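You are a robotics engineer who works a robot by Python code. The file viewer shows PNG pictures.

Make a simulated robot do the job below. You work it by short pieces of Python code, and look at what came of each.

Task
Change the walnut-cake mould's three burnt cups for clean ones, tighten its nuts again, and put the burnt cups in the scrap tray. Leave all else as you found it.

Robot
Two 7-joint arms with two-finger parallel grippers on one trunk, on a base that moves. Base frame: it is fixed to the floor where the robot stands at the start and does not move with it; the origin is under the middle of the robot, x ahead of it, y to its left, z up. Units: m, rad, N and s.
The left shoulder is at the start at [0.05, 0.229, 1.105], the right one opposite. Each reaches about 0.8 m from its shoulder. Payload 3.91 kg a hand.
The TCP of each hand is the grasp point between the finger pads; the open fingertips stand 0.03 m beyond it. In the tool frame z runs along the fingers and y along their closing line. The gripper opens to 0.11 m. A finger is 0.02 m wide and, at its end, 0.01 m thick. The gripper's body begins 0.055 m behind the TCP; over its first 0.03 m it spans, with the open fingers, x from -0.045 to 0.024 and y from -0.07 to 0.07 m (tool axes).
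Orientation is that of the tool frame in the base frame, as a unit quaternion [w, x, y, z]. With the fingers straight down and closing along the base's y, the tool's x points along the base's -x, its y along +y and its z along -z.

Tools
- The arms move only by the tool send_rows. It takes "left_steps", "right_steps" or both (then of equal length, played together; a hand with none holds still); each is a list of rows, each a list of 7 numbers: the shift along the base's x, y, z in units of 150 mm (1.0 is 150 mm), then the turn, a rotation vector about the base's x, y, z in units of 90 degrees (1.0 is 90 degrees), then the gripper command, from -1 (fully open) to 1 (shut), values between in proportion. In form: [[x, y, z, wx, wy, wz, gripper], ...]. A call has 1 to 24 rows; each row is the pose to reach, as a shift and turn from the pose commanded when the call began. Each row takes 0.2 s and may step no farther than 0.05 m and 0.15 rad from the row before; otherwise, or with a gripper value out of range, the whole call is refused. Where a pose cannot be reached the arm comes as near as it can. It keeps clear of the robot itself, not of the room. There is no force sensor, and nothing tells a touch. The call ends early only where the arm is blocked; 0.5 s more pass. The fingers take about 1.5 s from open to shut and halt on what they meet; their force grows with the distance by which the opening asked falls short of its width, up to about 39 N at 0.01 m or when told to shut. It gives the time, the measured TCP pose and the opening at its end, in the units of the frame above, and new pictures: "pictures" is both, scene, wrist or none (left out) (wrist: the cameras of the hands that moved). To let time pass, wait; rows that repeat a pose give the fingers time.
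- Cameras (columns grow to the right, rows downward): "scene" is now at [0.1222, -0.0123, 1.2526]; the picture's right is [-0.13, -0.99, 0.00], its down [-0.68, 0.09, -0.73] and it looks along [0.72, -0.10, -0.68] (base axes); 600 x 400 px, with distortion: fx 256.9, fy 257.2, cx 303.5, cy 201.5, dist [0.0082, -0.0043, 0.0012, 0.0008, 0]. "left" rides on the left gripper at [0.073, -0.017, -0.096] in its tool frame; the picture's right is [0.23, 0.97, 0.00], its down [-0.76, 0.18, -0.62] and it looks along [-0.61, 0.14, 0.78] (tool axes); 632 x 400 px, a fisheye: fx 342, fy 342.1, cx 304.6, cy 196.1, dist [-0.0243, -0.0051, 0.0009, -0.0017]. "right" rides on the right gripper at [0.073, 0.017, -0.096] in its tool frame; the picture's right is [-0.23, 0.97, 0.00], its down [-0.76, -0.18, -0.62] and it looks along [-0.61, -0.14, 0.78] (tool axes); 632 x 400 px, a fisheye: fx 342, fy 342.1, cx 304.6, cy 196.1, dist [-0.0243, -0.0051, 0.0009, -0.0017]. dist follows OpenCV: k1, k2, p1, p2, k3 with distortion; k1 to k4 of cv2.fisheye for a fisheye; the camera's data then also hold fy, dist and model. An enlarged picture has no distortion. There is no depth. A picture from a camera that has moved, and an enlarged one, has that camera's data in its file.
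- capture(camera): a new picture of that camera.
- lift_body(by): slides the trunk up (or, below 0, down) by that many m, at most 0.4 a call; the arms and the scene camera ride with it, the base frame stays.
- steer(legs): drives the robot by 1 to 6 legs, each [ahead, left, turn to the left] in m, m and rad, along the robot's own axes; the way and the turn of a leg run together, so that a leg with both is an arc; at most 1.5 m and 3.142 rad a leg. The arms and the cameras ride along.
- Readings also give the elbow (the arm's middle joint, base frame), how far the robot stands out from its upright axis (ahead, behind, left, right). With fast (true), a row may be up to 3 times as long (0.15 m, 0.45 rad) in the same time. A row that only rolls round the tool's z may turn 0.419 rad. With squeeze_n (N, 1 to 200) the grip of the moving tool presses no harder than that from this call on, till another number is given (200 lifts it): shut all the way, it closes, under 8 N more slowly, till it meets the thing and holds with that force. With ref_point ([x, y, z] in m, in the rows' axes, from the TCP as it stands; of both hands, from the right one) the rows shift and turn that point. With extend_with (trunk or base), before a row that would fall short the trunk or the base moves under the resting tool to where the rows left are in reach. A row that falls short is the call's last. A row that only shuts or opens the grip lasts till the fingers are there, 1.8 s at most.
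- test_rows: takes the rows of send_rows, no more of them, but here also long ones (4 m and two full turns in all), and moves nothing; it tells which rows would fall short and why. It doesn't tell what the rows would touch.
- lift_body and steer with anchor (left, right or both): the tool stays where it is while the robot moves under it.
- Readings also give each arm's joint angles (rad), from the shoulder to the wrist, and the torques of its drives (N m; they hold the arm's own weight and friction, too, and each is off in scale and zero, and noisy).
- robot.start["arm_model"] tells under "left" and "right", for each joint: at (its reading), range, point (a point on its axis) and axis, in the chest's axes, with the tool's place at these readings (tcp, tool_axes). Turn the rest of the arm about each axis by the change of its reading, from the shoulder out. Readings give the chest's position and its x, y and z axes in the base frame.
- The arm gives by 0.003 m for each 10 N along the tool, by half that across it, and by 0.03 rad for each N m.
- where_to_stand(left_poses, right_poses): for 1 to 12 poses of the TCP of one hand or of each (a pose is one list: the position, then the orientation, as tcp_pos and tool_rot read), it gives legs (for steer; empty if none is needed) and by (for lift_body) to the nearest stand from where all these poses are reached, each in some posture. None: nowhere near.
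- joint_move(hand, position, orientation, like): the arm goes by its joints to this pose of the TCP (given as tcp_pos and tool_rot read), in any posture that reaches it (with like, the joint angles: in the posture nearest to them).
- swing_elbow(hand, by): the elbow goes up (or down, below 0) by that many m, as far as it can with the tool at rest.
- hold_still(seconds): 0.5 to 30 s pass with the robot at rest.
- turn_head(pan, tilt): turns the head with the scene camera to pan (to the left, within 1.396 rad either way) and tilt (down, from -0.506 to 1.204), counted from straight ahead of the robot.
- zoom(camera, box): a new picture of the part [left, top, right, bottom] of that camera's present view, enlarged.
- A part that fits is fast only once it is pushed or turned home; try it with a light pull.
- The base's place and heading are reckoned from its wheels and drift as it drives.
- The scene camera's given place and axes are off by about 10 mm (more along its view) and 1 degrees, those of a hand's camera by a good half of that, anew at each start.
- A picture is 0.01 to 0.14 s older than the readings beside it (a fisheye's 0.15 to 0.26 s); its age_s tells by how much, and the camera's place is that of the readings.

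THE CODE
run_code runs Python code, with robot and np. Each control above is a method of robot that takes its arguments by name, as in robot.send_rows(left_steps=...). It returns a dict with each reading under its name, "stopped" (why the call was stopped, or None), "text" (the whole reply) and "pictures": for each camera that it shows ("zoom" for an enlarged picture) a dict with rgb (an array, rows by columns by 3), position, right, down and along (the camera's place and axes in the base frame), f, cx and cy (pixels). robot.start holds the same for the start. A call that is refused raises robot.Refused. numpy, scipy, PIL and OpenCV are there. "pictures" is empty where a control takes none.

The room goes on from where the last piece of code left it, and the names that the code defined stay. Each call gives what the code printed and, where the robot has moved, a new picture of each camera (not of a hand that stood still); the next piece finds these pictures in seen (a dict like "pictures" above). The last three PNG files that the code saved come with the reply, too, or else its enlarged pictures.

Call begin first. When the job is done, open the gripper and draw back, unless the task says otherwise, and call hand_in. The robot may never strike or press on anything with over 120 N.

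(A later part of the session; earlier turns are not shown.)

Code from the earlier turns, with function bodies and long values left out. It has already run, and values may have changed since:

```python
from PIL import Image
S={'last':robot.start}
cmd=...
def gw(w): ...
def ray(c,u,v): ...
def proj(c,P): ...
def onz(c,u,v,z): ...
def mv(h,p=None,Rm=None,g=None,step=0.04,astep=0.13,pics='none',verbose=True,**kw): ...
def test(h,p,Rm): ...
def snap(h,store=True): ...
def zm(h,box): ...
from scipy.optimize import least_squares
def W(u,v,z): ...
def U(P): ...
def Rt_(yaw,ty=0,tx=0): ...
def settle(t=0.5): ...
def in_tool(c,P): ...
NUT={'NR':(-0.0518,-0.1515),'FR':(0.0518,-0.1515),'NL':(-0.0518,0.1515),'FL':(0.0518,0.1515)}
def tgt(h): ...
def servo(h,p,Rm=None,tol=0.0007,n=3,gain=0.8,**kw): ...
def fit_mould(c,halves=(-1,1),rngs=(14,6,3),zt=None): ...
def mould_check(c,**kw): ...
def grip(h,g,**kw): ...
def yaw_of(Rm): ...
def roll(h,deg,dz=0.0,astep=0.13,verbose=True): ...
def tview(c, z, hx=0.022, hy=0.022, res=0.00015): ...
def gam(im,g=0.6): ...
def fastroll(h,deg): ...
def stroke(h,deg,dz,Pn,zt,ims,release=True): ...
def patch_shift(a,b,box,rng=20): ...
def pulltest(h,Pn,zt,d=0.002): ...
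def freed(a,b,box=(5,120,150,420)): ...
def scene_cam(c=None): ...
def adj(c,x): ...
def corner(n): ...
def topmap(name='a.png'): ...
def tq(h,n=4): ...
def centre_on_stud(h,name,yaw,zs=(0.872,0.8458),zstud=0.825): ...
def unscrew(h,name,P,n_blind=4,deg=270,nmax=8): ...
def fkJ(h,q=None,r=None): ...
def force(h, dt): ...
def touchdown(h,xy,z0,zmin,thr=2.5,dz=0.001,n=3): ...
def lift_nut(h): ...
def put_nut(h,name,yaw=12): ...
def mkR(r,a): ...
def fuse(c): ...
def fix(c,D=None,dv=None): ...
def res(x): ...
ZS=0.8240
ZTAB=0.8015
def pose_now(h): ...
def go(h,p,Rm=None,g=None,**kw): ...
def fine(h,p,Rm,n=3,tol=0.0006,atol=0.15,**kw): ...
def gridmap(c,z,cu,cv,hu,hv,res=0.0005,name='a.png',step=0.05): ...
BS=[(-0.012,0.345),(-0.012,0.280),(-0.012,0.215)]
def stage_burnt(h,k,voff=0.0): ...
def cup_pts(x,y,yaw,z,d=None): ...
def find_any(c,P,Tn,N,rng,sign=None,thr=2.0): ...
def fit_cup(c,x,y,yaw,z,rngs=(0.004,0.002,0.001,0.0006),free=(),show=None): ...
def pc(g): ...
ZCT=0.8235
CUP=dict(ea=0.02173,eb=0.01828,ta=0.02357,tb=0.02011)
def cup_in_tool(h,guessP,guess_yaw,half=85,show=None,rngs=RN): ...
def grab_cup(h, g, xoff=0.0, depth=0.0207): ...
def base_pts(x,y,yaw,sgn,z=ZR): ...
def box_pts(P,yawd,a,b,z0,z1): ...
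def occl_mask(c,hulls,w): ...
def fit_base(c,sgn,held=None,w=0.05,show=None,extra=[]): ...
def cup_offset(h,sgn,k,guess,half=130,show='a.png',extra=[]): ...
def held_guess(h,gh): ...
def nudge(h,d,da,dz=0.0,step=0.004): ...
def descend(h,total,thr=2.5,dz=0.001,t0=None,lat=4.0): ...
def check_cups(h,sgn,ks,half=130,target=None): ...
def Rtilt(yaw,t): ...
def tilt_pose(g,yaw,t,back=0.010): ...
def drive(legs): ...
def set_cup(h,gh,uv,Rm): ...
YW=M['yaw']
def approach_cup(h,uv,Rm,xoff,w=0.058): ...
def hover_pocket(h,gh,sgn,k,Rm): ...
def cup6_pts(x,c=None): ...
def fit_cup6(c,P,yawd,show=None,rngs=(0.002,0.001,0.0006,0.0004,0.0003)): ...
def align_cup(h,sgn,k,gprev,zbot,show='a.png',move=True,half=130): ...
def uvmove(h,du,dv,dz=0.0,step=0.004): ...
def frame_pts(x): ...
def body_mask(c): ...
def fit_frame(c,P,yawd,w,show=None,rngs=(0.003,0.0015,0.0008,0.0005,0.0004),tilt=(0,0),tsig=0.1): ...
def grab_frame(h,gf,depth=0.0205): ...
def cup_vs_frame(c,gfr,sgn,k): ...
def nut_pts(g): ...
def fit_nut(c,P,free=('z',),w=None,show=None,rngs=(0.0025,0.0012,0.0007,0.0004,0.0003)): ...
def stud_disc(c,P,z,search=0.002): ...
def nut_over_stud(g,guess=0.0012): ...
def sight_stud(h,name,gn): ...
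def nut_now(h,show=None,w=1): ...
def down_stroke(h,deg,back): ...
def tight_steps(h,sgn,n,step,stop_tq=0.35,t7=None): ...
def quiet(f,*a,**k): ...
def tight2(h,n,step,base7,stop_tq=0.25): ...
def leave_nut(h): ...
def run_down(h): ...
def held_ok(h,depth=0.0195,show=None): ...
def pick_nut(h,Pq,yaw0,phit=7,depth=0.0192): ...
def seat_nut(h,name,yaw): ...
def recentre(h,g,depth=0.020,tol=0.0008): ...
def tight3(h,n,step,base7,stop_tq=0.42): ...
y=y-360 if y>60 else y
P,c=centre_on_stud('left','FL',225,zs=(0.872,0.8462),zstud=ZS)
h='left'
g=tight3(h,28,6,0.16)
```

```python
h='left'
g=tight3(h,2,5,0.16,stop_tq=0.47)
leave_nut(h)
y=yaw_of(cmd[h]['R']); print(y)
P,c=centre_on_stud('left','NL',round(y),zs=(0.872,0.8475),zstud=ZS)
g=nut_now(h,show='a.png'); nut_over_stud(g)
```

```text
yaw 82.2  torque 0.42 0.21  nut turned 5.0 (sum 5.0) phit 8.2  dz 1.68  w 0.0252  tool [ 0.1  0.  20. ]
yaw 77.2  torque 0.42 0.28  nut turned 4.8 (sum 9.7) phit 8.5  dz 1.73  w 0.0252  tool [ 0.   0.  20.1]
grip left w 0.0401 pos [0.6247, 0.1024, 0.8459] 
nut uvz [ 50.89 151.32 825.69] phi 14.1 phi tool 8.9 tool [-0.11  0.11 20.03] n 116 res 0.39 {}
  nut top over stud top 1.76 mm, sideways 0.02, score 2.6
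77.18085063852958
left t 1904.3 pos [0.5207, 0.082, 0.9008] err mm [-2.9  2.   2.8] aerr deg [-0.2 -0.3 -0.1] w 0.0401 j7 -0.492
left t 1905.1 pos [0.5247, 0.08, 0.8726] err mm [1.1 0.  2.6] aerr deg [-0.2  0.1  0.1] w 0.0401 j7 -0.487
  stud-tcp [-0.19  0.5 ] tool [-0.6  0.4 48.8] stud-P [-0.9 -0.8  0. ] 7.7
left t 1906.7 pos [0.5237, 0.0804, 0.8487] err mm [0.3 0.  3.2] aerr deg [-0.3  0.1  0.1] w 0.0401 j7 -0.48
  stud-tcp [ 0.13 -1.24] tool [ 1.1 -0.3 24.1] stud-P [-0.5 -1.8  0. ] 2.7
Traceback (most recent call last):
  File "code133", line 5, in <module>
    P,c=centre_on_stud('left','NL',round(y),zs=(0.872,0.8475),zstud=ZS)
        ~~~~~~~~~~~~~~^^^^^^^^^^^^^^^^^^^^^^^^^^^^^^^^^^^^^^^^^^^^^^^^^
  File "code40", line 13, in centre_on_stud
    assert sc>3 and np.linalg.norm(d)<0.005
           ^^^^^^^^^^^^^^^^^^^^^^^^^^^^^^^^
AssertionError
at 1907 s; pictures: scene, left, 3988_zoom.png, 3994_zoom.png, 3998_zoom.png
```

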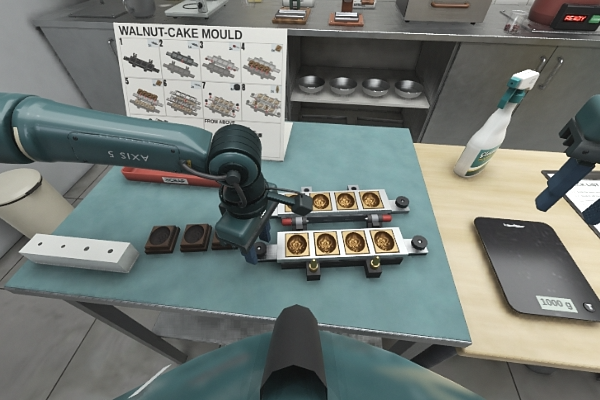

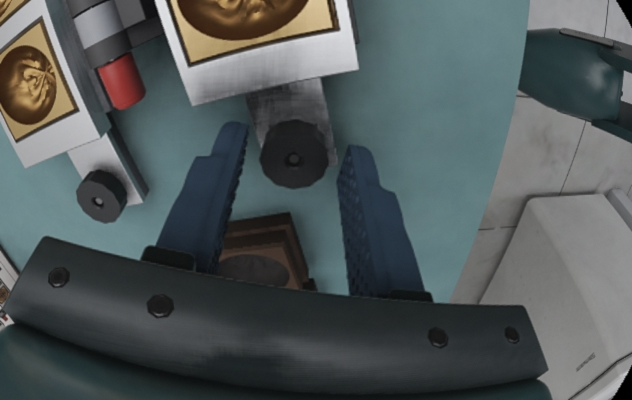

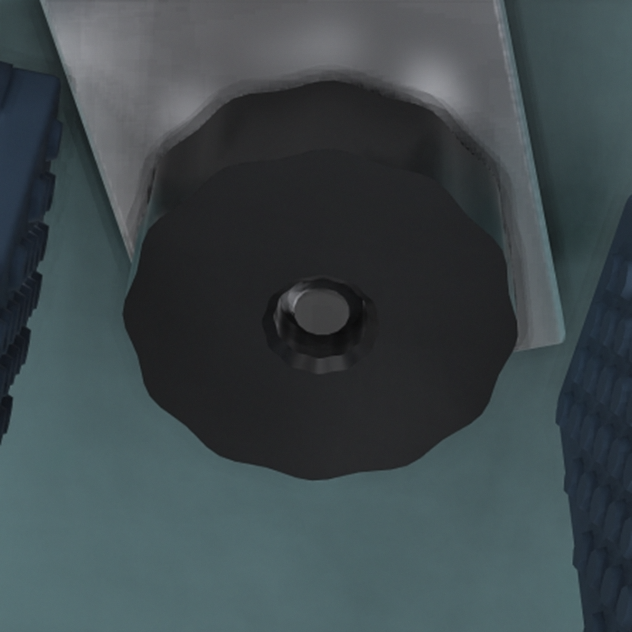

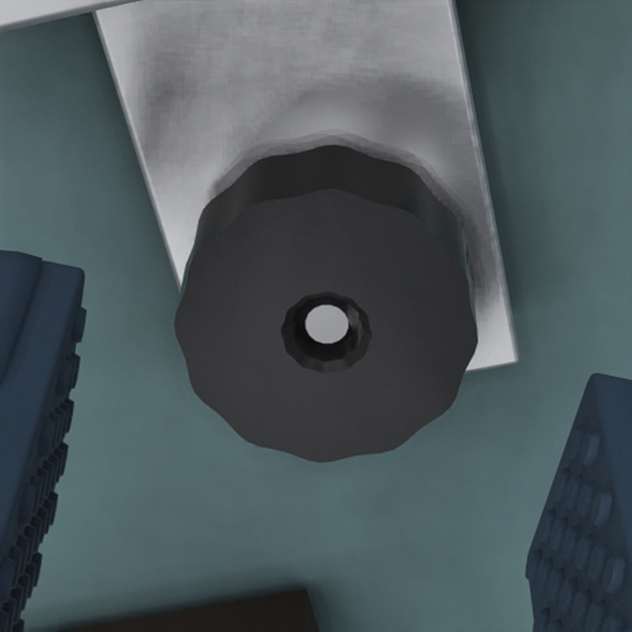

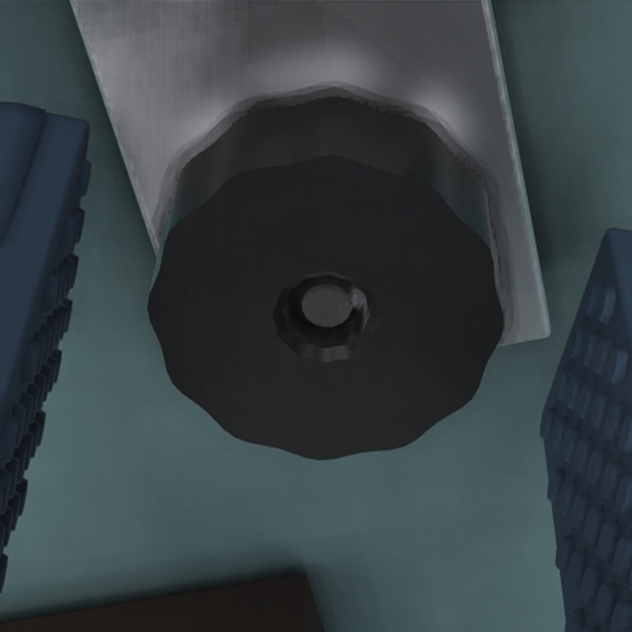

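```python
h='left'
roll(h,-60); settle()
g=nut_now(h,show='a.png'); nut_over_stud(g)
```

```text
roll -60 yaw 17.2 err [-0.6  0.2 -0.4] aerr [0.  0.1 0.2] w 0.0401 tq [13.18, -1.72, 5.36, -0.34, -0.02, -0.29, 0.16] j7 -1.525
nut uvz [-52.41 150.82 826.34] phi 14.3 phi tool 9.0 tool [ 0.3  -0.5  21.22] n 114 res 0.46 {}
  nut top over stud top 1.72 mm, sideways 0.00, score 9.4
at 1910 s; pictures: scene, left, a.png
```

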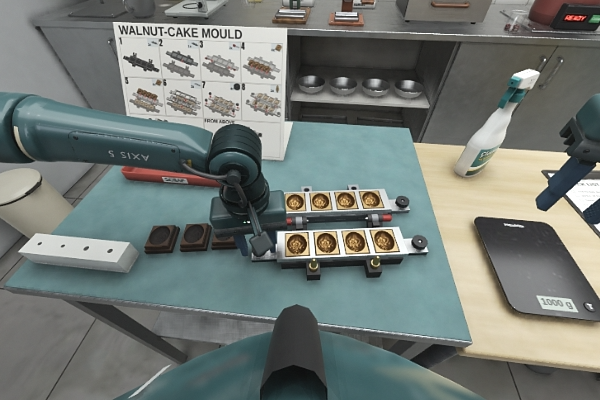

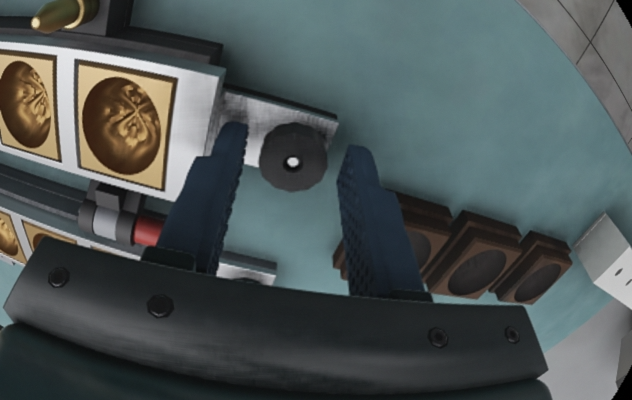

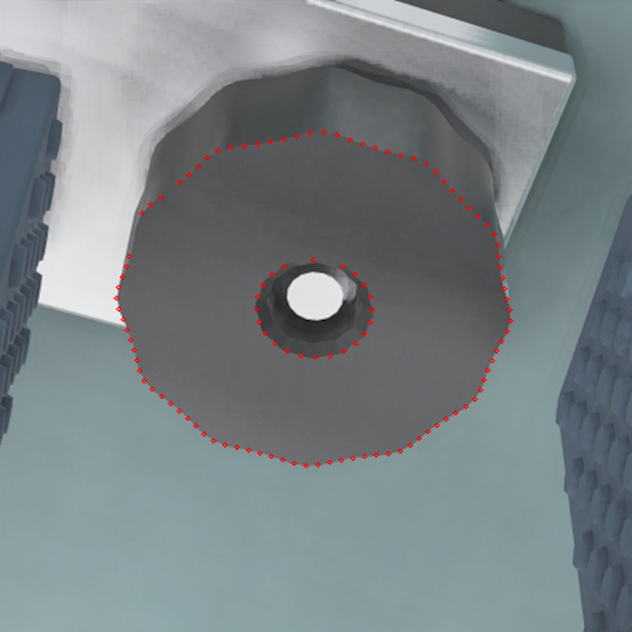

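```python
h='left'
mv(h,cmd[h]['p']+[0,0,0.07],step=0.014,verbose=False)
p=W(0.09,0.33,0.98); print(p)
go(h,p,Rt_(YW-5),step=0.025); settle()
c1=fix(snap(h))
gridmap(c1,ZTAB+0.003,0.14,0.35,0.16,0.20,res=0.0005,name='a.png',step=0.05)
gridmap(c1,ZTAB+0.028,0.14,0.35,0.16,0.20,res=0.0005,name='b.png',step=0.05)
```

```text
[0.62646194 0.2843526  0.98      ]
left t 1913.6 pos [0.6263, 0.283, 0.9808] err mm [ 0.9 -1.   2.8] aerr deg [-0.3  0.2  0.3] w 0.0401 j7 -2.475
at 1914 s; pictures: scene, left, a.png, b.png
```

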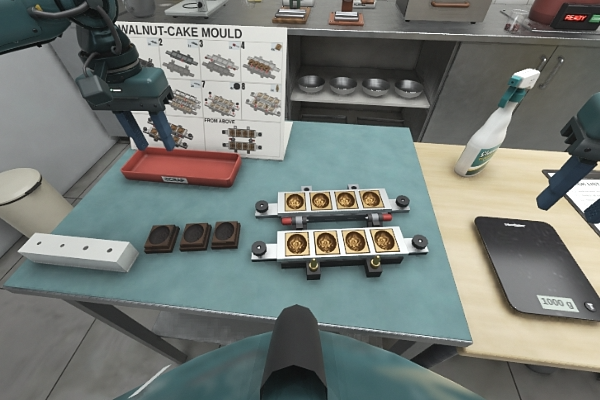

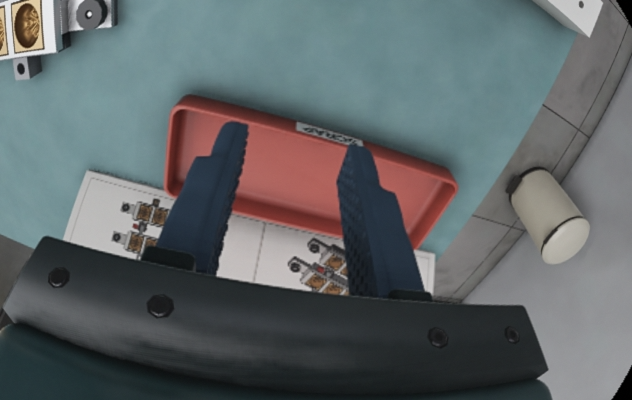

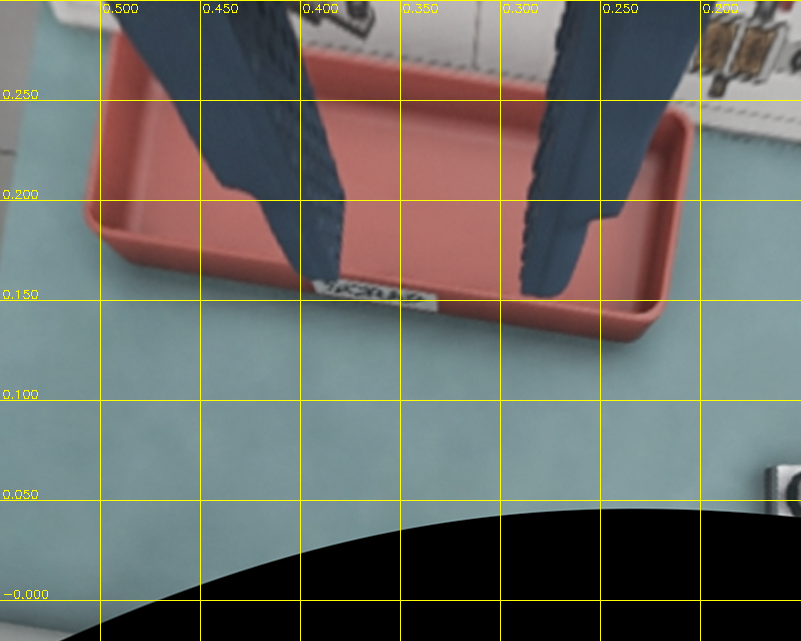

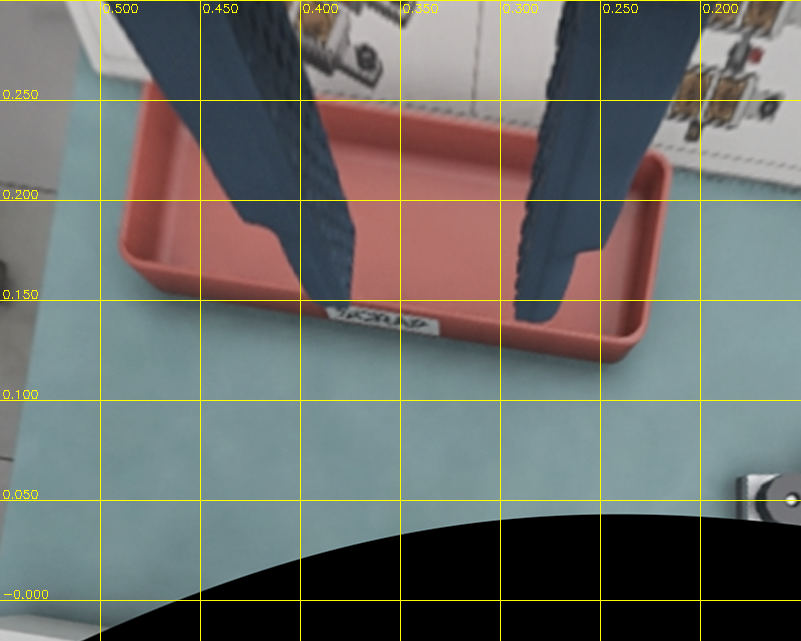

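```python
TC=W(0.194,0.352,0.0); TY=YW-9.2
ax=np.array([-np.sin(np.radians(TY)),np.cos(np.radians(TY)),0])
TP=[TC+ax*s for s in (0.070,0.0,-0.070)]
print(TC,TY,CUP,BS)
print([j['range'] for j in robot.start['arm_model']['left']['joints']] if 'joints' in robot.start['arm_model']['left'] else robot.start['arm_model']['left'])
for p in TP:
    for y in (TY,):
        print(np.round(p,3),y,test('left',[p[0],p[1],0.848],Rt_(y)))
```

```text
[0.72365284 0.32740986 0.        ] 2.75 {'ea': 0.02173, 'eb': 0.01828, 'ta': 0.02357, 'tb': 0.02011} [(-0.012, 0.345), (-0.012, 0.28), (-0.012, 0.22)]
{'at': [1.76191, 0.60947, -1.42262, 1.53973, -1.41703, 1.83085, -2.17869], 'range': [[-1.15192, 2.96706], [-0.40143, 2.56563], [-2.56563, 2.56563], [0.03491, 2.51327], [-2.86234, 2.86234], [-2.00713, 2.00713], [-3.00197, 3.00197]], 'point': [[0.05, 0.1646, 0.0], [0.05, 0.229, 0.0], [0.1249, 0.2822, 0.0145], [0.3101, 0.3902, 0.0533], [0.3789, 0.3261, 0.081], [0.4916, 0.1643, 0.1335], [0.4916, 0.1643, 0.0785]], 'axis': [[0.0, -1.0, 0.0], [-0.1899, 0.0, 0.9818], [-0.805, -0.5724, -0.1557], [0.2708, -0.1211, -0.955], [-0.5525, 0.7928, -0.2572], [0.8205, 0.5717, -0.0001], [0.0, 0.0001, 1.0]], 'slides': [False, False, False, False, False, False, False], 'tcp': [0.4916, 0.1643, -0.0565], 'tool_axes': [[-1.0, -0.0007, 0.0], [-0.0007, 1.0, -0.0001], [0.0, -0.0001, -1.0]]}
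[0.72  0.397 0.   ] 2.75 left hand would fall short: row 1 (row 1: joint 7 at its end (1 is at the shoulder); short by 0.023 m and 0.017 rad; another posture of the arm reaches the last pose; with extend_with the robot looks for a place from which the rows are in reach)
[0.724 0.327 0.   ] 2.75 every row is in reach
[0.727 0.257 0.   ] 2.75 every row is in reach
at 1914 s; pictures: scene
```

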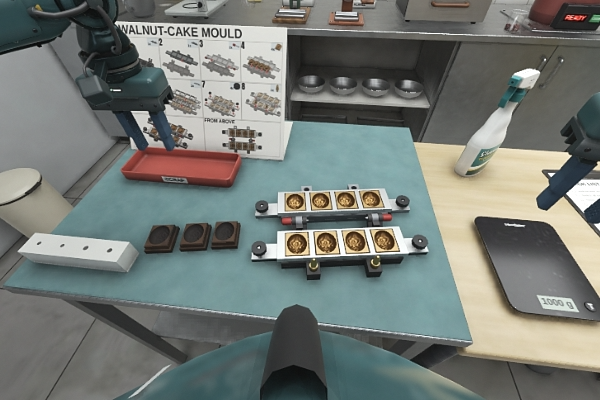

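```python
for s in (0.07,0.06,0.05):
    p=TC+ax*s
    for y in (10,20,30,45):
        print(s,y,test('left',[p[0],p[1],0.848],Rt_(y))[:150])
L=S['last']; print({k:L[k] for k in L if 'chest' in k or 'elbow' in k})
```

```text
0.07 10 every row is in reach
0.07 20 every row is in reach
0.07 30 every row is in reach
0.07 45 every row is in reach
0.06 10 every row is in reach
0.06 20 every row is in reach
0.06 30 every row is in reach
0.06 45 every row is in reach
0.05 10 every row is in reach
0.05 20 every row is in reach
0.05 30 every row is in reach
0.05 45 every row is in reach
{'left_elbow': [0.3603, 0.4205, 1.1503], 'right_elbow': [0.3817, -0.5599, 1.1053], 'chest position': [0.1701, -0.0582, 1.0865], 'chest axes': [[0.9854, 0.1701, 0.0], [-0.1701, 0.9854, 0.0], [0.0, 0.0, 1.0]]}
at 1914 s; pictures: scene
```

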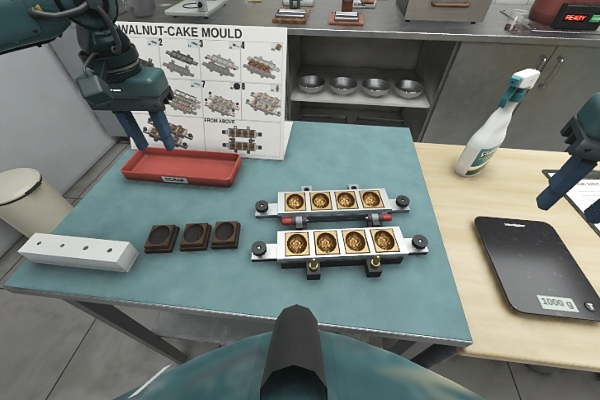

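```python
h='left'
Pq=W(*BS[0],ZCT)
go(h,[Pq[0],Pq[1],0.95],Rt_(YW+30),step=0.03); go(h,[Pq[0],Pq[1],0.93],Rt_(YW+90),g=gw(0.058)); settle()
r=robot.zoom(camera='scene',box=[95,5,305,200]); cz=fix(dict(r['pictures']['zoom'],hand='scene')) if False else zm('scene',[95,5,305,200])
Image.fromarray(cz['rgb']).save('a.png'); print(cz['rgb'].shape)
```

```text
left t 1915.4 pos [0.5224, 0.2773, 0.9507] err mm [-0.1 -0.2  2.7] aerr deg [-0.3 -0.3  0.4] w 0.0401 j7 -1.674
left t 1917.6 pos [0.5229, 0.2767, 0.9291] err mm [ 0.4 -0.8  1.1] aerr deg [-0.3 -0.   0.4] w 0.0579 j7 -0.621
(396, 600, 3)
at 1918 s; pictures: scene, left, a.png
```

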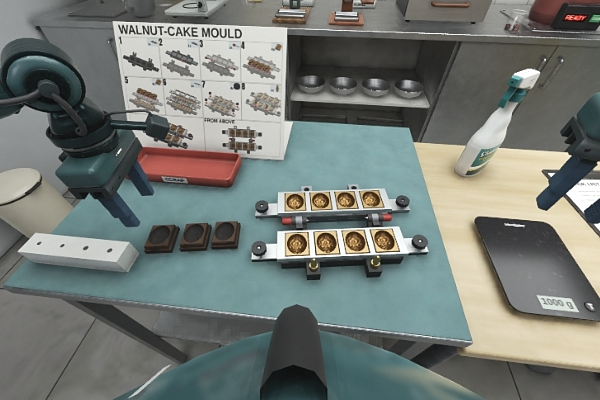

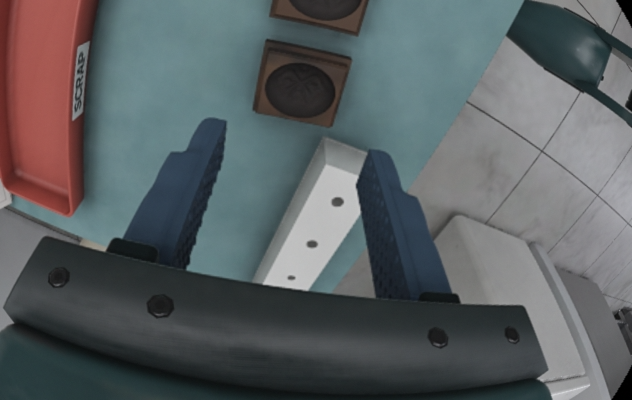

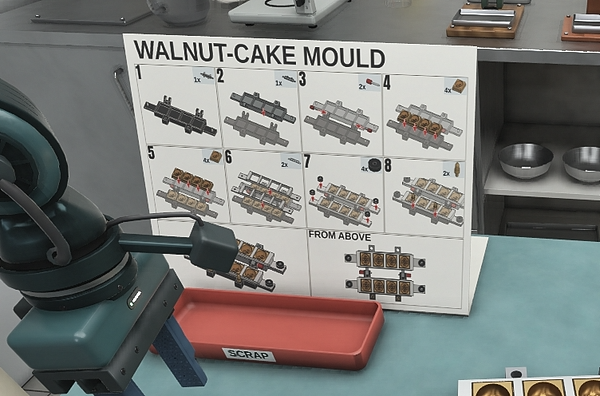

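```python
BR=onz(cz,469,315,ZTAB)
o1,d1=ray(cz,477,46); o2,d2=ray(cz,124,34)
bu=np.array([np.cos(np.radians(TY)),np.sin(np.radians(TY)),0])
def res(v):
    lean,H,Wd=v; up=bu*np.sin(lean)+np.array([0,0,np.cos(lean)])
    A=BR+up*H; B=A+ax*Wd
    return np.r_[proj(cz,A)[0]-[477,46],proj(cz,B)[0]-[124,34]]
s=least_squares(res,[0.3,0.3,0.44]); print(BR,np.degrees(s.x[0]),s.x[1:],s.fun, 'board bottom from tray centre',np.dot(BR-TC,bu))
Rm=Rt_(YW+90)
g=approach_cup('left',BS[0],Rm,0.0)
g=cup_in_tool('left',g['P'],g['yawd'],show='a.png')
```

```text
[0.78248909 0.09949002 0.8015    ] 28.094862992569855 [0.28866839 0.40309474] [-0.02488325  0.65767299  0.0263427  -0.69624682] board bottom from tray centre 0.04783331958367358
left t 1918.8 pos [0.5248, 0.2784, 0.901] err mm [2.3 0.9 3. ] aerr deg [-0.2 -0.1  0. ] w 0.0579 j7 -0.623
cup [522.2 277.4 823.6] uv [-13.5 344.8] yaw 12.02 | tool [-0.09  2.87 76.89] dyaw -0.14 n 88 res 0.46
fine left 2 err [ 0.5 -0.3  0.8] [ 0.3  -0.13  0.22] bias [ 0.5  0.2 -1.7] [-0.18  0.08 -0.14]
cup [522.5 276.5 823.4] uv [-13.4 343.9] yaw 12.09 | tool [ 0.71  0.45 39.39] dyaw -0.15 n 87 res 0.42
cup [522.5 276.5 823.5] uv [-13.4 343.8] yaw 12.08 | tool [ 0.73  0.46 39.32] dyaw -0.16 n 88 res 0.42
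at 1923 s; pictures: scene, left, a.png
```

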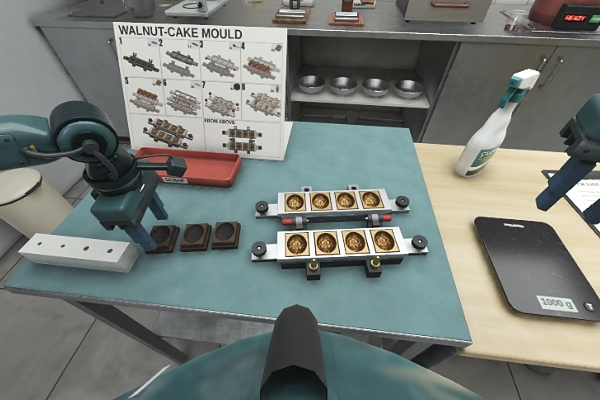

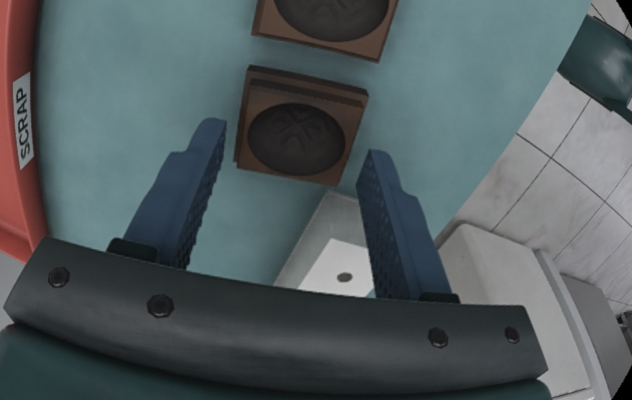

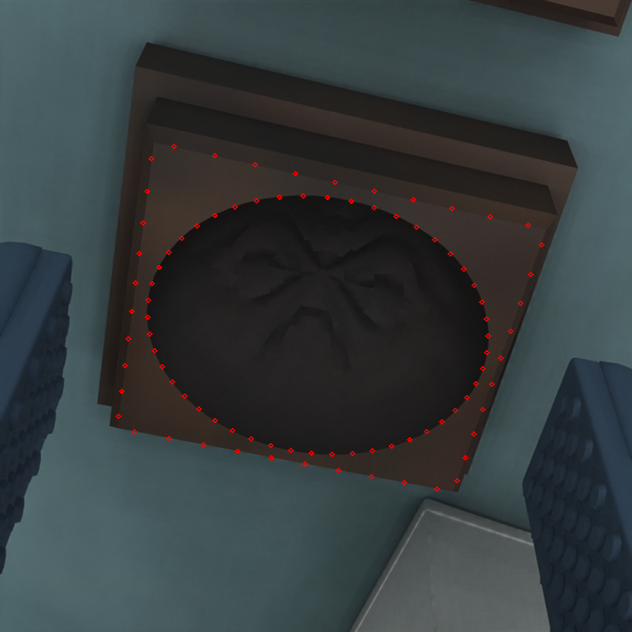

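```python
g2=grab_cup('left',g); print(S['last']['left_width'])
```

```text
F [ 0.1 -0.  -0.2]
cup [522.8 277.2 822.8] uv [-12.9 344.4] yaw 12.1 | tool [-1.47  0.23 20.69] dyaw -0.09 n 82 res 0.34
grip left w 0.0494 pos [0.5225, 0.2762, 0.8438] 
cup [523.  278.  858.3] uv [-12.6 345.2] yaw 12.06 | tool [-1.420e+00 -1.000e-02  2.069e+01] dyaw -0.15 n 73 res 0.37
0.0494
at 1931 s; pictures: scene, left, a.png
```

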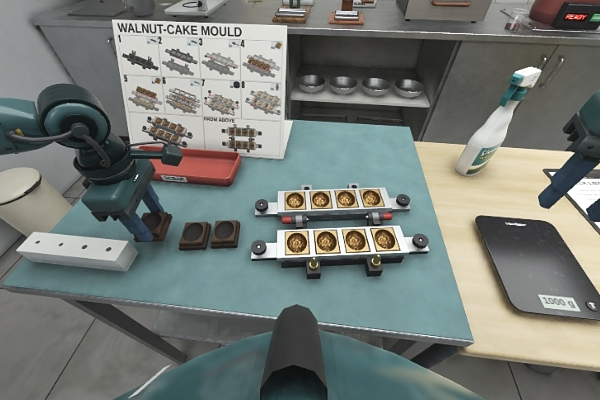

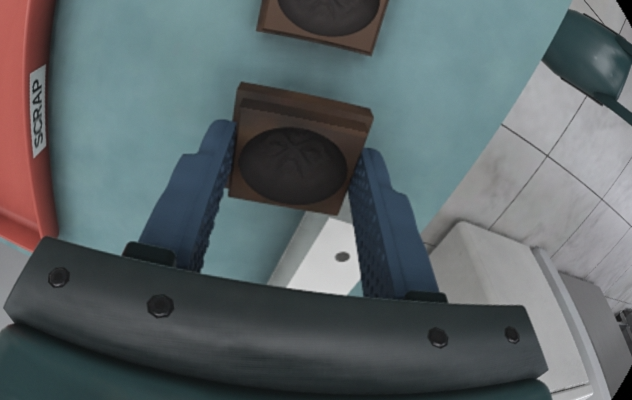

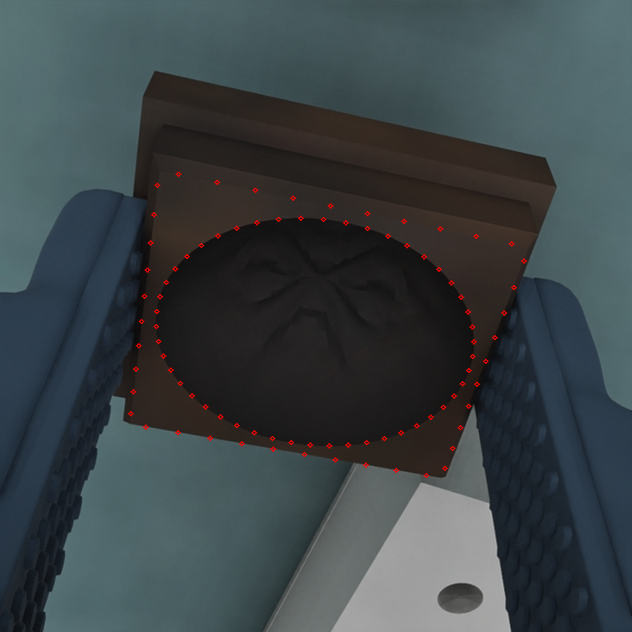

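```python
h='left'
def cup_held(h='left'):
    w=S['last'][h+'_width']; assert 0.047<w<0.052,('cup lost',w)
def carry(s,yaw):
    h='left'; p0=tgt(h); go(h,[p0[0],p0[1],0.91],step=0.012,verbose=False); cup_held()
    p=TC+ax*s
    pm=(p0+p)/2
    go(h,[pm[0],pm[1],0.91],Rt_(yaw+25),step=0.02,astep=0.09,verbose=False); cup_held()
    go(h,[p[0],p[1],0.90],Rt_(yaw),step=0.015,astep=0.09); settle(); cup_held()
    c=fix(snap(h)); q=U(p); gridmap(c,ZTAB+0.003,q[0],q[1],0.10,0.14,res=0.0004,name='a.png',step=0.025); print('target uv',q[:2])
    return p
p=carry(0.068,12)
```

```text
Traceback (most recent call last):
  File "code141", line 12, in <module>
    p=carry(0.068,12)
  File "code141", line 8, in carry
    go(h,[pm[0],pm[1],0.91],Rt_(yaw+25),step=0.02,astep=0.09,verbose=False); cup_held()
                                                                             ~~~~~~~~^^
  File "code141", line 3, in cup_held
    w=S['last'][h+'_width']; assert 0.047<w<0.052,('cup lost',w)
                                    ^^^^^^^^^^^^^
AssertionError: ('cup lost', 0.0)
at 1935 s; pictures: scene, left
```

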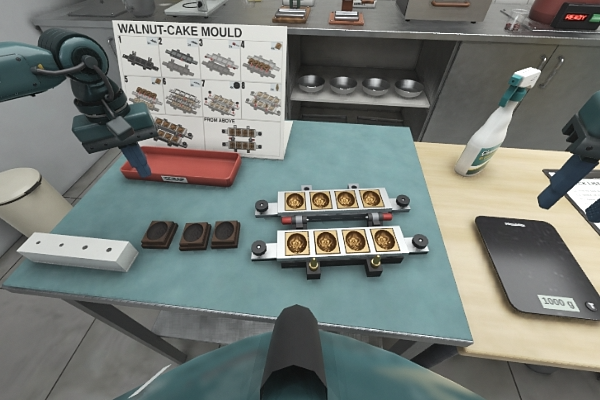

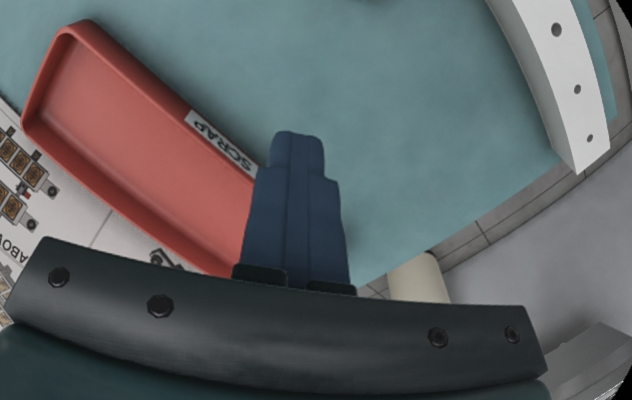

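```python
h='left'
grip(h,gw(0.066))
Pq=W(*BS[0],ZCT)
go(h,[Pq[0],Pq[1],0.91],Rt_(YW+90),step=0.025); settle()
c=fix(snap(h)); gridmap(c,ZCT,-0.01,0.33,0.08,0.11,res=0.0003,name='b.png',step=0.025)
g=cup_in_tool(h,Pq+W(0,0.003,0)-W(0,0,0),YW,half=70,show='a.png',rngs=(0.008,0.005,0.003,0.002,0.001,0.0006))
```

```text
grip left w 0.0663 pos [0.6217, 0.3357, 0.9111] 
left t 1938.1 pos [0.5232, 0.2768, 0.9101] err mm [-0.8 -1.3  1.8] aerr deg [0.2 0.1 0.2] w 0.0663 j7 -0.625
cup [528.8 284.3 823.4] uv [ -5.5 350.2] yaw 6.9 | tool [-6.95 -6.7  86.25] dyaw -4.94 n 88 res 0.4
at 1939 s; pictures: scene, left, b.png, a.png
```

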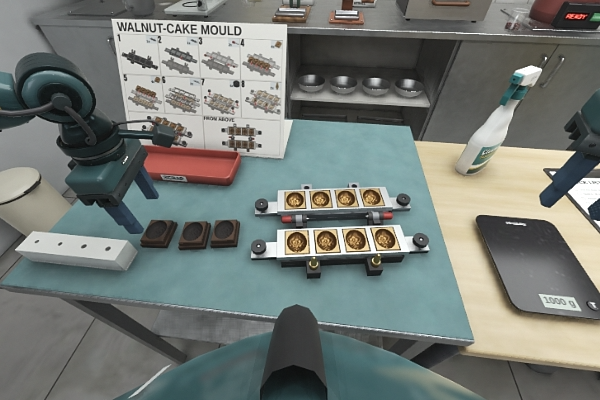

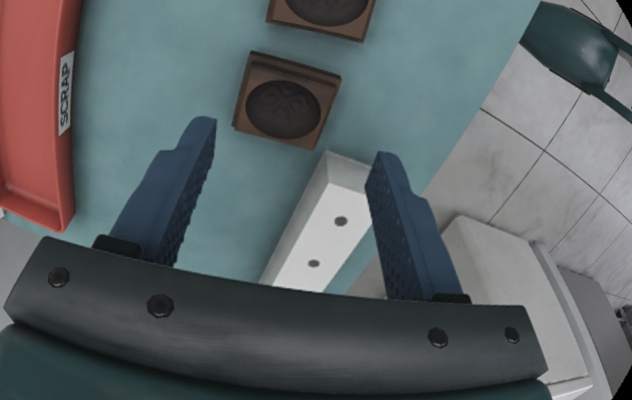

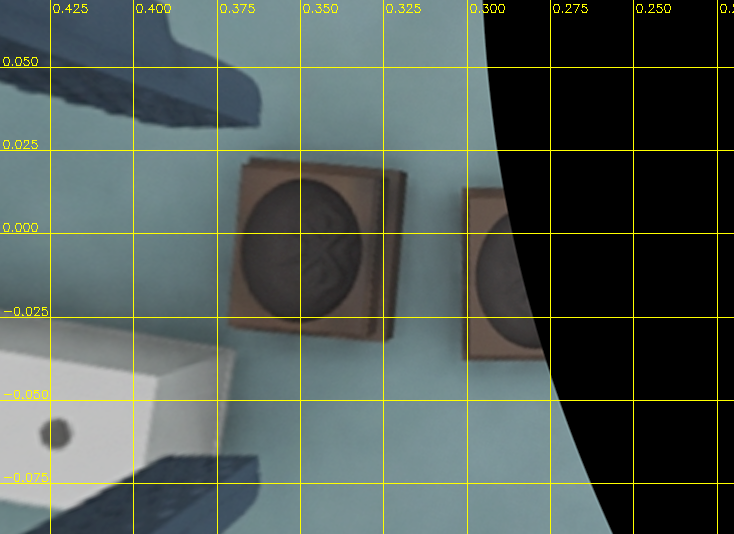

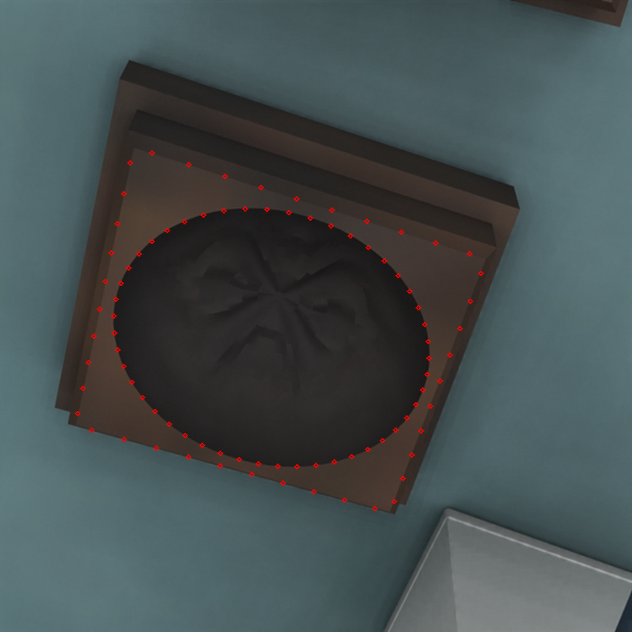

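```python
def deep_pick(g,h='left',depth=0.011,w=0.064):
    Rm=Rt_(g['yawd']+90); P=g['P']
    go(h,[P[0],P[1],0.90],Rm,g=gw(w),verbose=False)
    fine(h,[P[0],P[1],0.862],Rm,step=0.01,n=2)
    g=cup_in_tool(h,P,g['yawd']); assert g['n']>70 and np.abs(g['tool'][:2]).max()<0.004 and abs(g['dyaw'])<2
    p=cmd[h]['p']+np.r_[g['rel'][:2],0]; mv(h,p,verbose=False); t0=tq(h,3)
    z=ZCT+depth; pt=tgt(h)
    for zz in (0.848,0.841,z):
        go(h,[pt[0],pt[1],zz],step=0.004,verbose=False); settle(); F=force(h,tq(h,3)-t0); print(zz,S['last'][h+'_tcp_pos'],np.round(F,1)); assert np.abs(F).max()<6
    g2=cup_in_tool(h,g['P'],g['yawd'],half=110)
    grip(h,1.0)
    mv(h,cmd[h]['p']+[0,0,0.004],step=0.002,verbose=False); settle(2.0)
    g3=cup_in_tool(h,g2['P']+[0,0,0.004],g['yawd'],half=110,show='a.png'); print('w',S['last'][h+'_width'])
    return g3
g3=deep_pick(g)
```

```text
fine left 2 err [-0.2  0.5 -0.4] [ 0.05 -0.3  -0.08] bias [-0.8  0.7 -2.3] [-0.23 -0.28  0.07]
cup [529.3 285.1 823.1] uv [ -4.9 350.9] yaw 7.03 | tool [-0.14 -0.51 38.54] dyaw 0.21 n 87 res 0.42
0.848 [0.5289, 0.2852, 0.848] [ 0.1 -0.1 -0.2]
0.841 [0.5301, 0.2851, 0.8402] [ 0.2 -0.1 -0.5]
0.8345 [0.5304, 0.285, 0.8336] [ 0.2 -0.  -0.6]
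cup [529.9 284.4 822.8] uv [ -4.5 350. ] yaw 7.12 | tool [ 0.32  0.18 11.29] dyaw 0.32 n 78 res 0.34
grip left w 0.0556 pos [0.5303, 0.2849, 0.8337] 
cup [528.9 283.4 825.2] uv [ -5.7 349.3] yaw 7.0 | tool [ 0.26 -0.12 11.42] dyaw 0.11 n 78 res 0.33
w 0.0556
at 1955 s; pictures: scene, left, a.png
```

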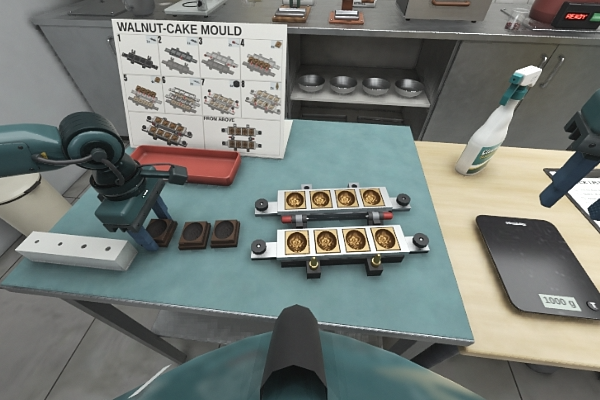

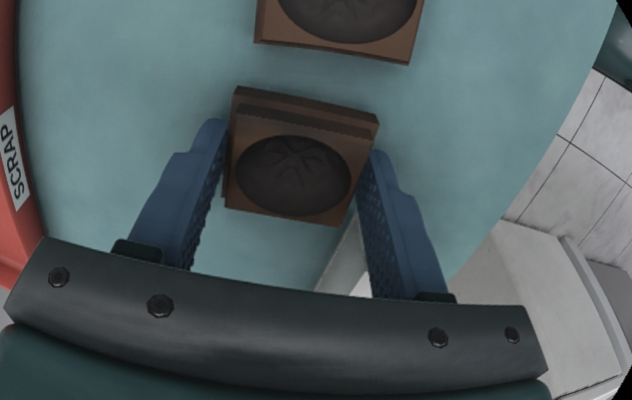

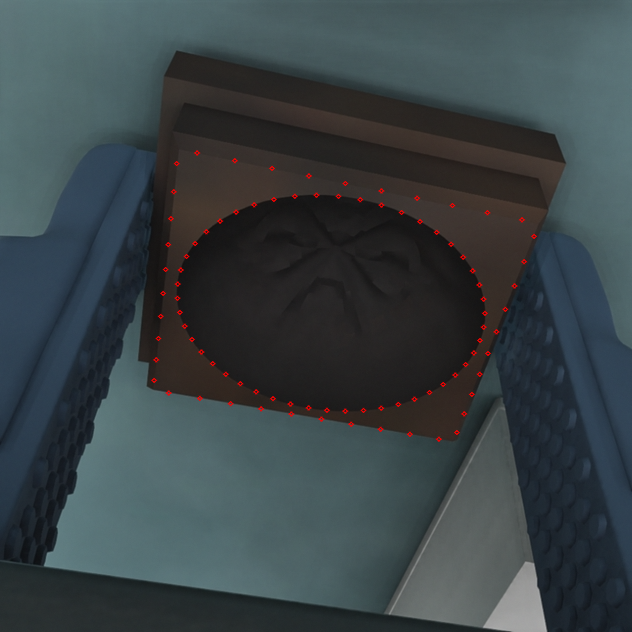

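```python
def cup_held(h='left'):
    w=S['last'][h+'_width']; assert 0.053<w<0.058,('cup lost',w)
    c0=pose_now(h); Pg=c0['tcp']+c0['Rt'].apply([0,0,0.0113])
    g=quiet(cup_in_tool,h,Pg,yaw_of(c0['Rt'])-90,110); print('  held',w,np.round(g['tool']*1000,1),round(g['dyaw'],1),g['n'])
    assert np.abs(g['tool']-[0,0,0.0113]).max()<0.003
def carry(s,yaw,vturn):
    h='left'; p0=tgt(h); q0=U(p0); go(h,[p0[0],p0[1],0.847],step=0.004,verbose=False); settle(); cup_held()
    go(h,W(0.065,q0[1],0.847),step=0.01,verbose=False); settle(); cup_held()
    p=TC+ax*s
    go(h,W(0.068,vturn,0.850),Rt_(yaw+15),step=0.01,astep=0.08,verbose=False); settle(); cup_held()
    go(h,W(0.068,vturn,0.880),step=0.005,verbose=False); settle(); cup_held()
    go(h,[p[0],p[1],0.880],Rt_(yaw),step=0.01,astep=0.06); settle(); cup_held()
    c=fix(snap(h)); q=U(p); gridmap(c,ZTAB+0.003,q[0],q[1],0.10,0.14,res=0.0004,name='a.png',step=0.025); print('target uv',q[:2])
    return p
p=carry(0.068,12,0.35)
```

```text
held 0.0556 [ 0.3 -0.1 11.4] 0.1 75
  held 0.0556 [ 0.3 -0.1 11.4] 0.1 75
  held 0.0556 [ 0.3 -0.1 11.4] 0.2 75
  held 0.0556 [ 0.3 -0.1 11.4] 0.2 75
left t 1968.9 pos [0.7205, 0.396, 0.8784] err mm [ 0.9 -0.1  0.7] aerr deg [-0.1 -0.1  0.4] w 0.0556 j7 -2.948
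  held 0.0556 [ 0.3 -0.1 11.3] 0.0 77
target uv [0.20487192 0.41912527]
at 1969 s; pictures: scene, left, a.png
```

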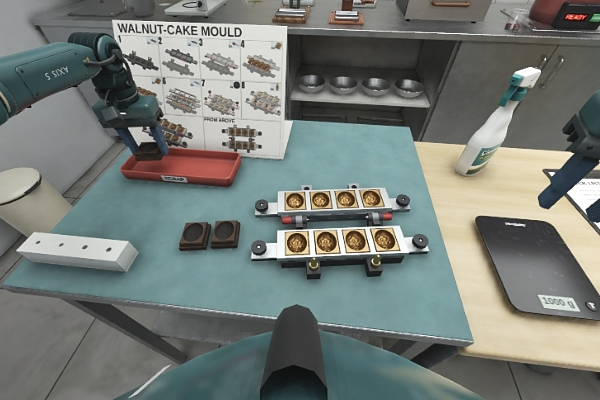

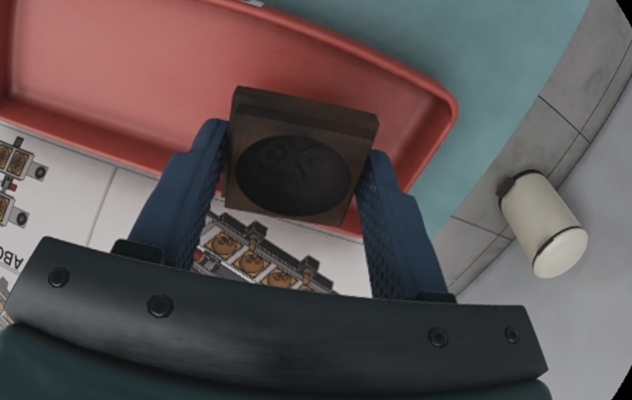

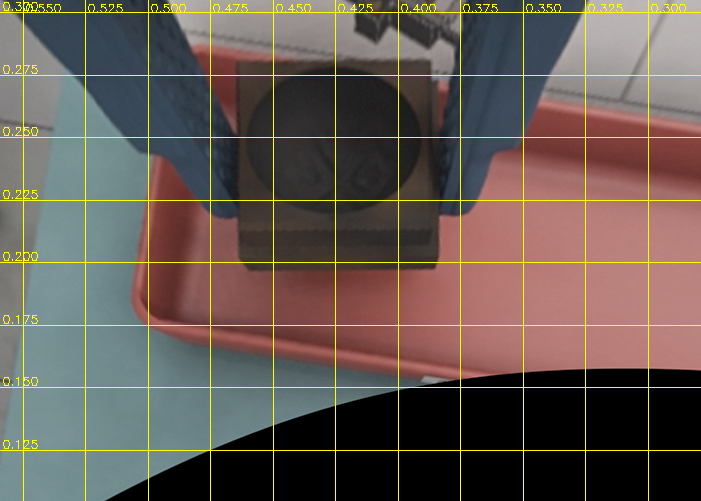

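```python
def put(p,yaw,h='left'):
    go(h,[p[0],p[1],0.878],Rt_(yaw),verbose=False)
    go(h,[p[0],p[1],0.856],step=0.005,verbose=False); settle(); cup_held()
    z,F=touchdown(h,p[:2],0.844,0.832,thr=2.5)
    print(z,F,S['last'][h+'_tcp_pos'],S['last'][h+'_joint angles'][6])
    assert F[2]>2.5 and z<0.8415
    mv(h,cmd[h]['p']+[0,0,0.0005],verbose=False)
    grip(h,gw(0.064)); settle()
    mv(h,cmd[h]['p']+[0,0,0.006],step=0.003,verbose=False)
    go(h,[p[0],p[1],0.90],step=0.012); settle()
put(p,15)
```

```text
held 0.0556 [ 0.3 -0.1 11.3] 0.1 77
touchdown [(843.0, [-0.1, 0.1, 0.1]), (842.0, [-0.0, -0.1, -0.1]), (841.0, [-0.2, -0.0, 0.4]), (840.0, [0.0, 0.0, 0.1]), (839.0, [-0.0, 0.0, 0.5]), (838.0, [-0.1, 0.2, 1.1]), (837.0, [0.4, -0.9, 3.5])]
0.837 [ 0.44089036 -0.86616108  3.46690037] [0.7212, 0.3965, 0.8384] -2.915
grip left w 0.0636 pos [0.7204, 0.3957, 0.8374] 
left t 1987.7 pos [0.7197, 0.3968, 0.9004] err mm [0.1 0.7 2.7] aerr deg [-0.1  0.  -0.1] w 0.0636 j7 -2.902
at 1988 s; pictures: scene, left, 4151_zoom.png
```

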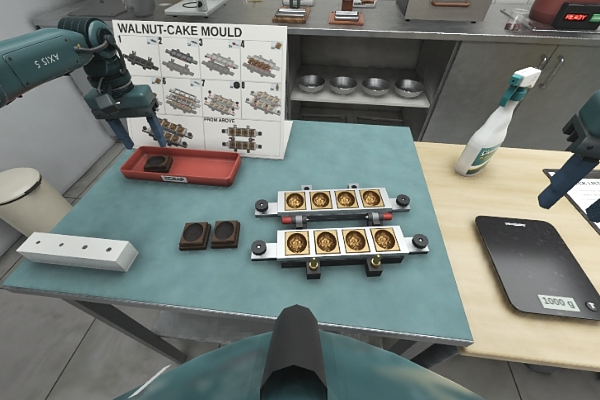

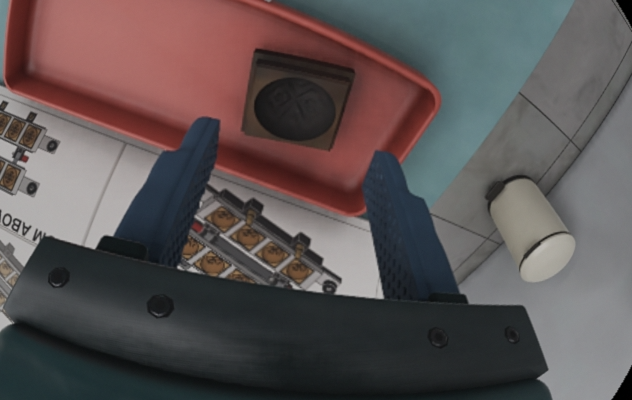

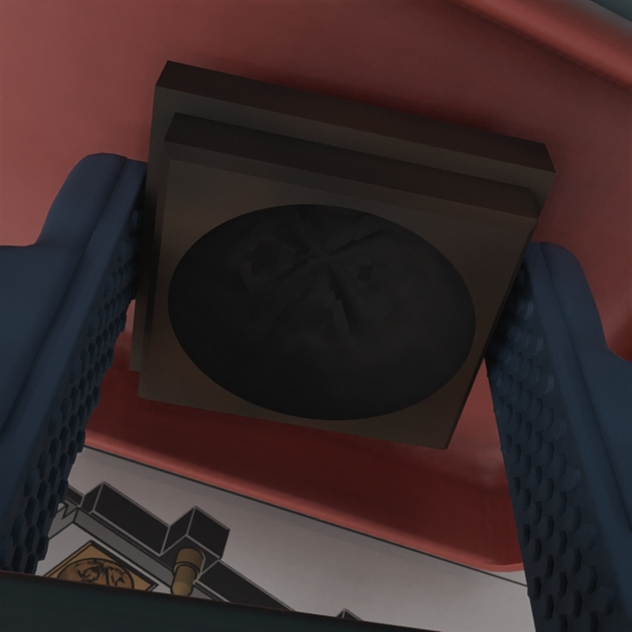

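```python
h='left'
p=W(0.15,0.33,0.90); go(h,p,Rt_(12),g=gw(0.10),step=0.02); settle()
c=fix(snap(h)); gridmap(c,ZTAB+0.004,0.195,0.345,0.08,0.17,res=0.0004,name='b.png',step=0.025)
Pq=W(*BS[1],ZCT)
go(h,W(0.06,0.30,0.91),Rt_(YW+40),g=gw(0.064),step=0.025,verbose=False); go(h,[Pq[0],Pq[1],0.90],Rt_(YW+90),step=0.02); settle()
g=cup_in_tool(h,Pq,YW,half=70,rngs=(0.006,0.004,0.003,0.002,0.001,0.0006)); assert g['n']>75 and g['res']<0.8
g3=deep_pick(g)
```

```text
left t 1989.7 pos [0.6847, 0.297, 0.9009] err mm [ 0.3 -0.5  3.2] aerr deg [-0.  -0.3  0.4] w 0.0996 j7 -2.536
left t 1993.8 pos [0.5363, 0.216, 0.8995] err mm [0.  0.9 1.8] aerr deg [ 0.1  0.1 -0.1] w 0.0635 j7 -0.452
cup [536.2 213.4 822.8] uv [-13.  279.3] yaw 12.02 | tool [ 1.31  0.95 76.21] dyaw 0.06 n 88 res 0.42
fine left 2 err [-0.3  0.1 -0.1] [-0.16 -0.2  -0.06] bias [-0.7  1.  -2.1] [0.   0.07 0.15]
cup [536.2 212.4 823.5] uv [-13.2 278.3] yaw 12.12 | tool [ 0.99  0.13 38.49] dyaw 0.15 n 84 res 0.41
0.848 [0.5354, 0.2134, 0.8469] [ 0.  -0.  -0.4]
0.841 [0.5348, 0.2126, 0.8399] [ 0.1 -0.1 -0.2]
0.8345 [0.5351, 0.2126, 0.8336] [ 0.2 -0.1 -0.4]
cup [536.3 213.4 822.9] uv [-12.9 279.3] yaw 12.14 | tool [-0.47 -0.91 11.25] dyaw 0.18 n 72 res 0.3
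grip left w 0.0558 pos [0.535, 0.2127, 0.8337] 
cup [535.2 212.1 826.8] uv [-14.3 278.2] yaw 12.56 | tool [-0.21  0.   11.33] dyaw 0.13 n 72 res 0.31
w 0.0558
at 2011 s; pictures: scene, left, b.png, a.png
```

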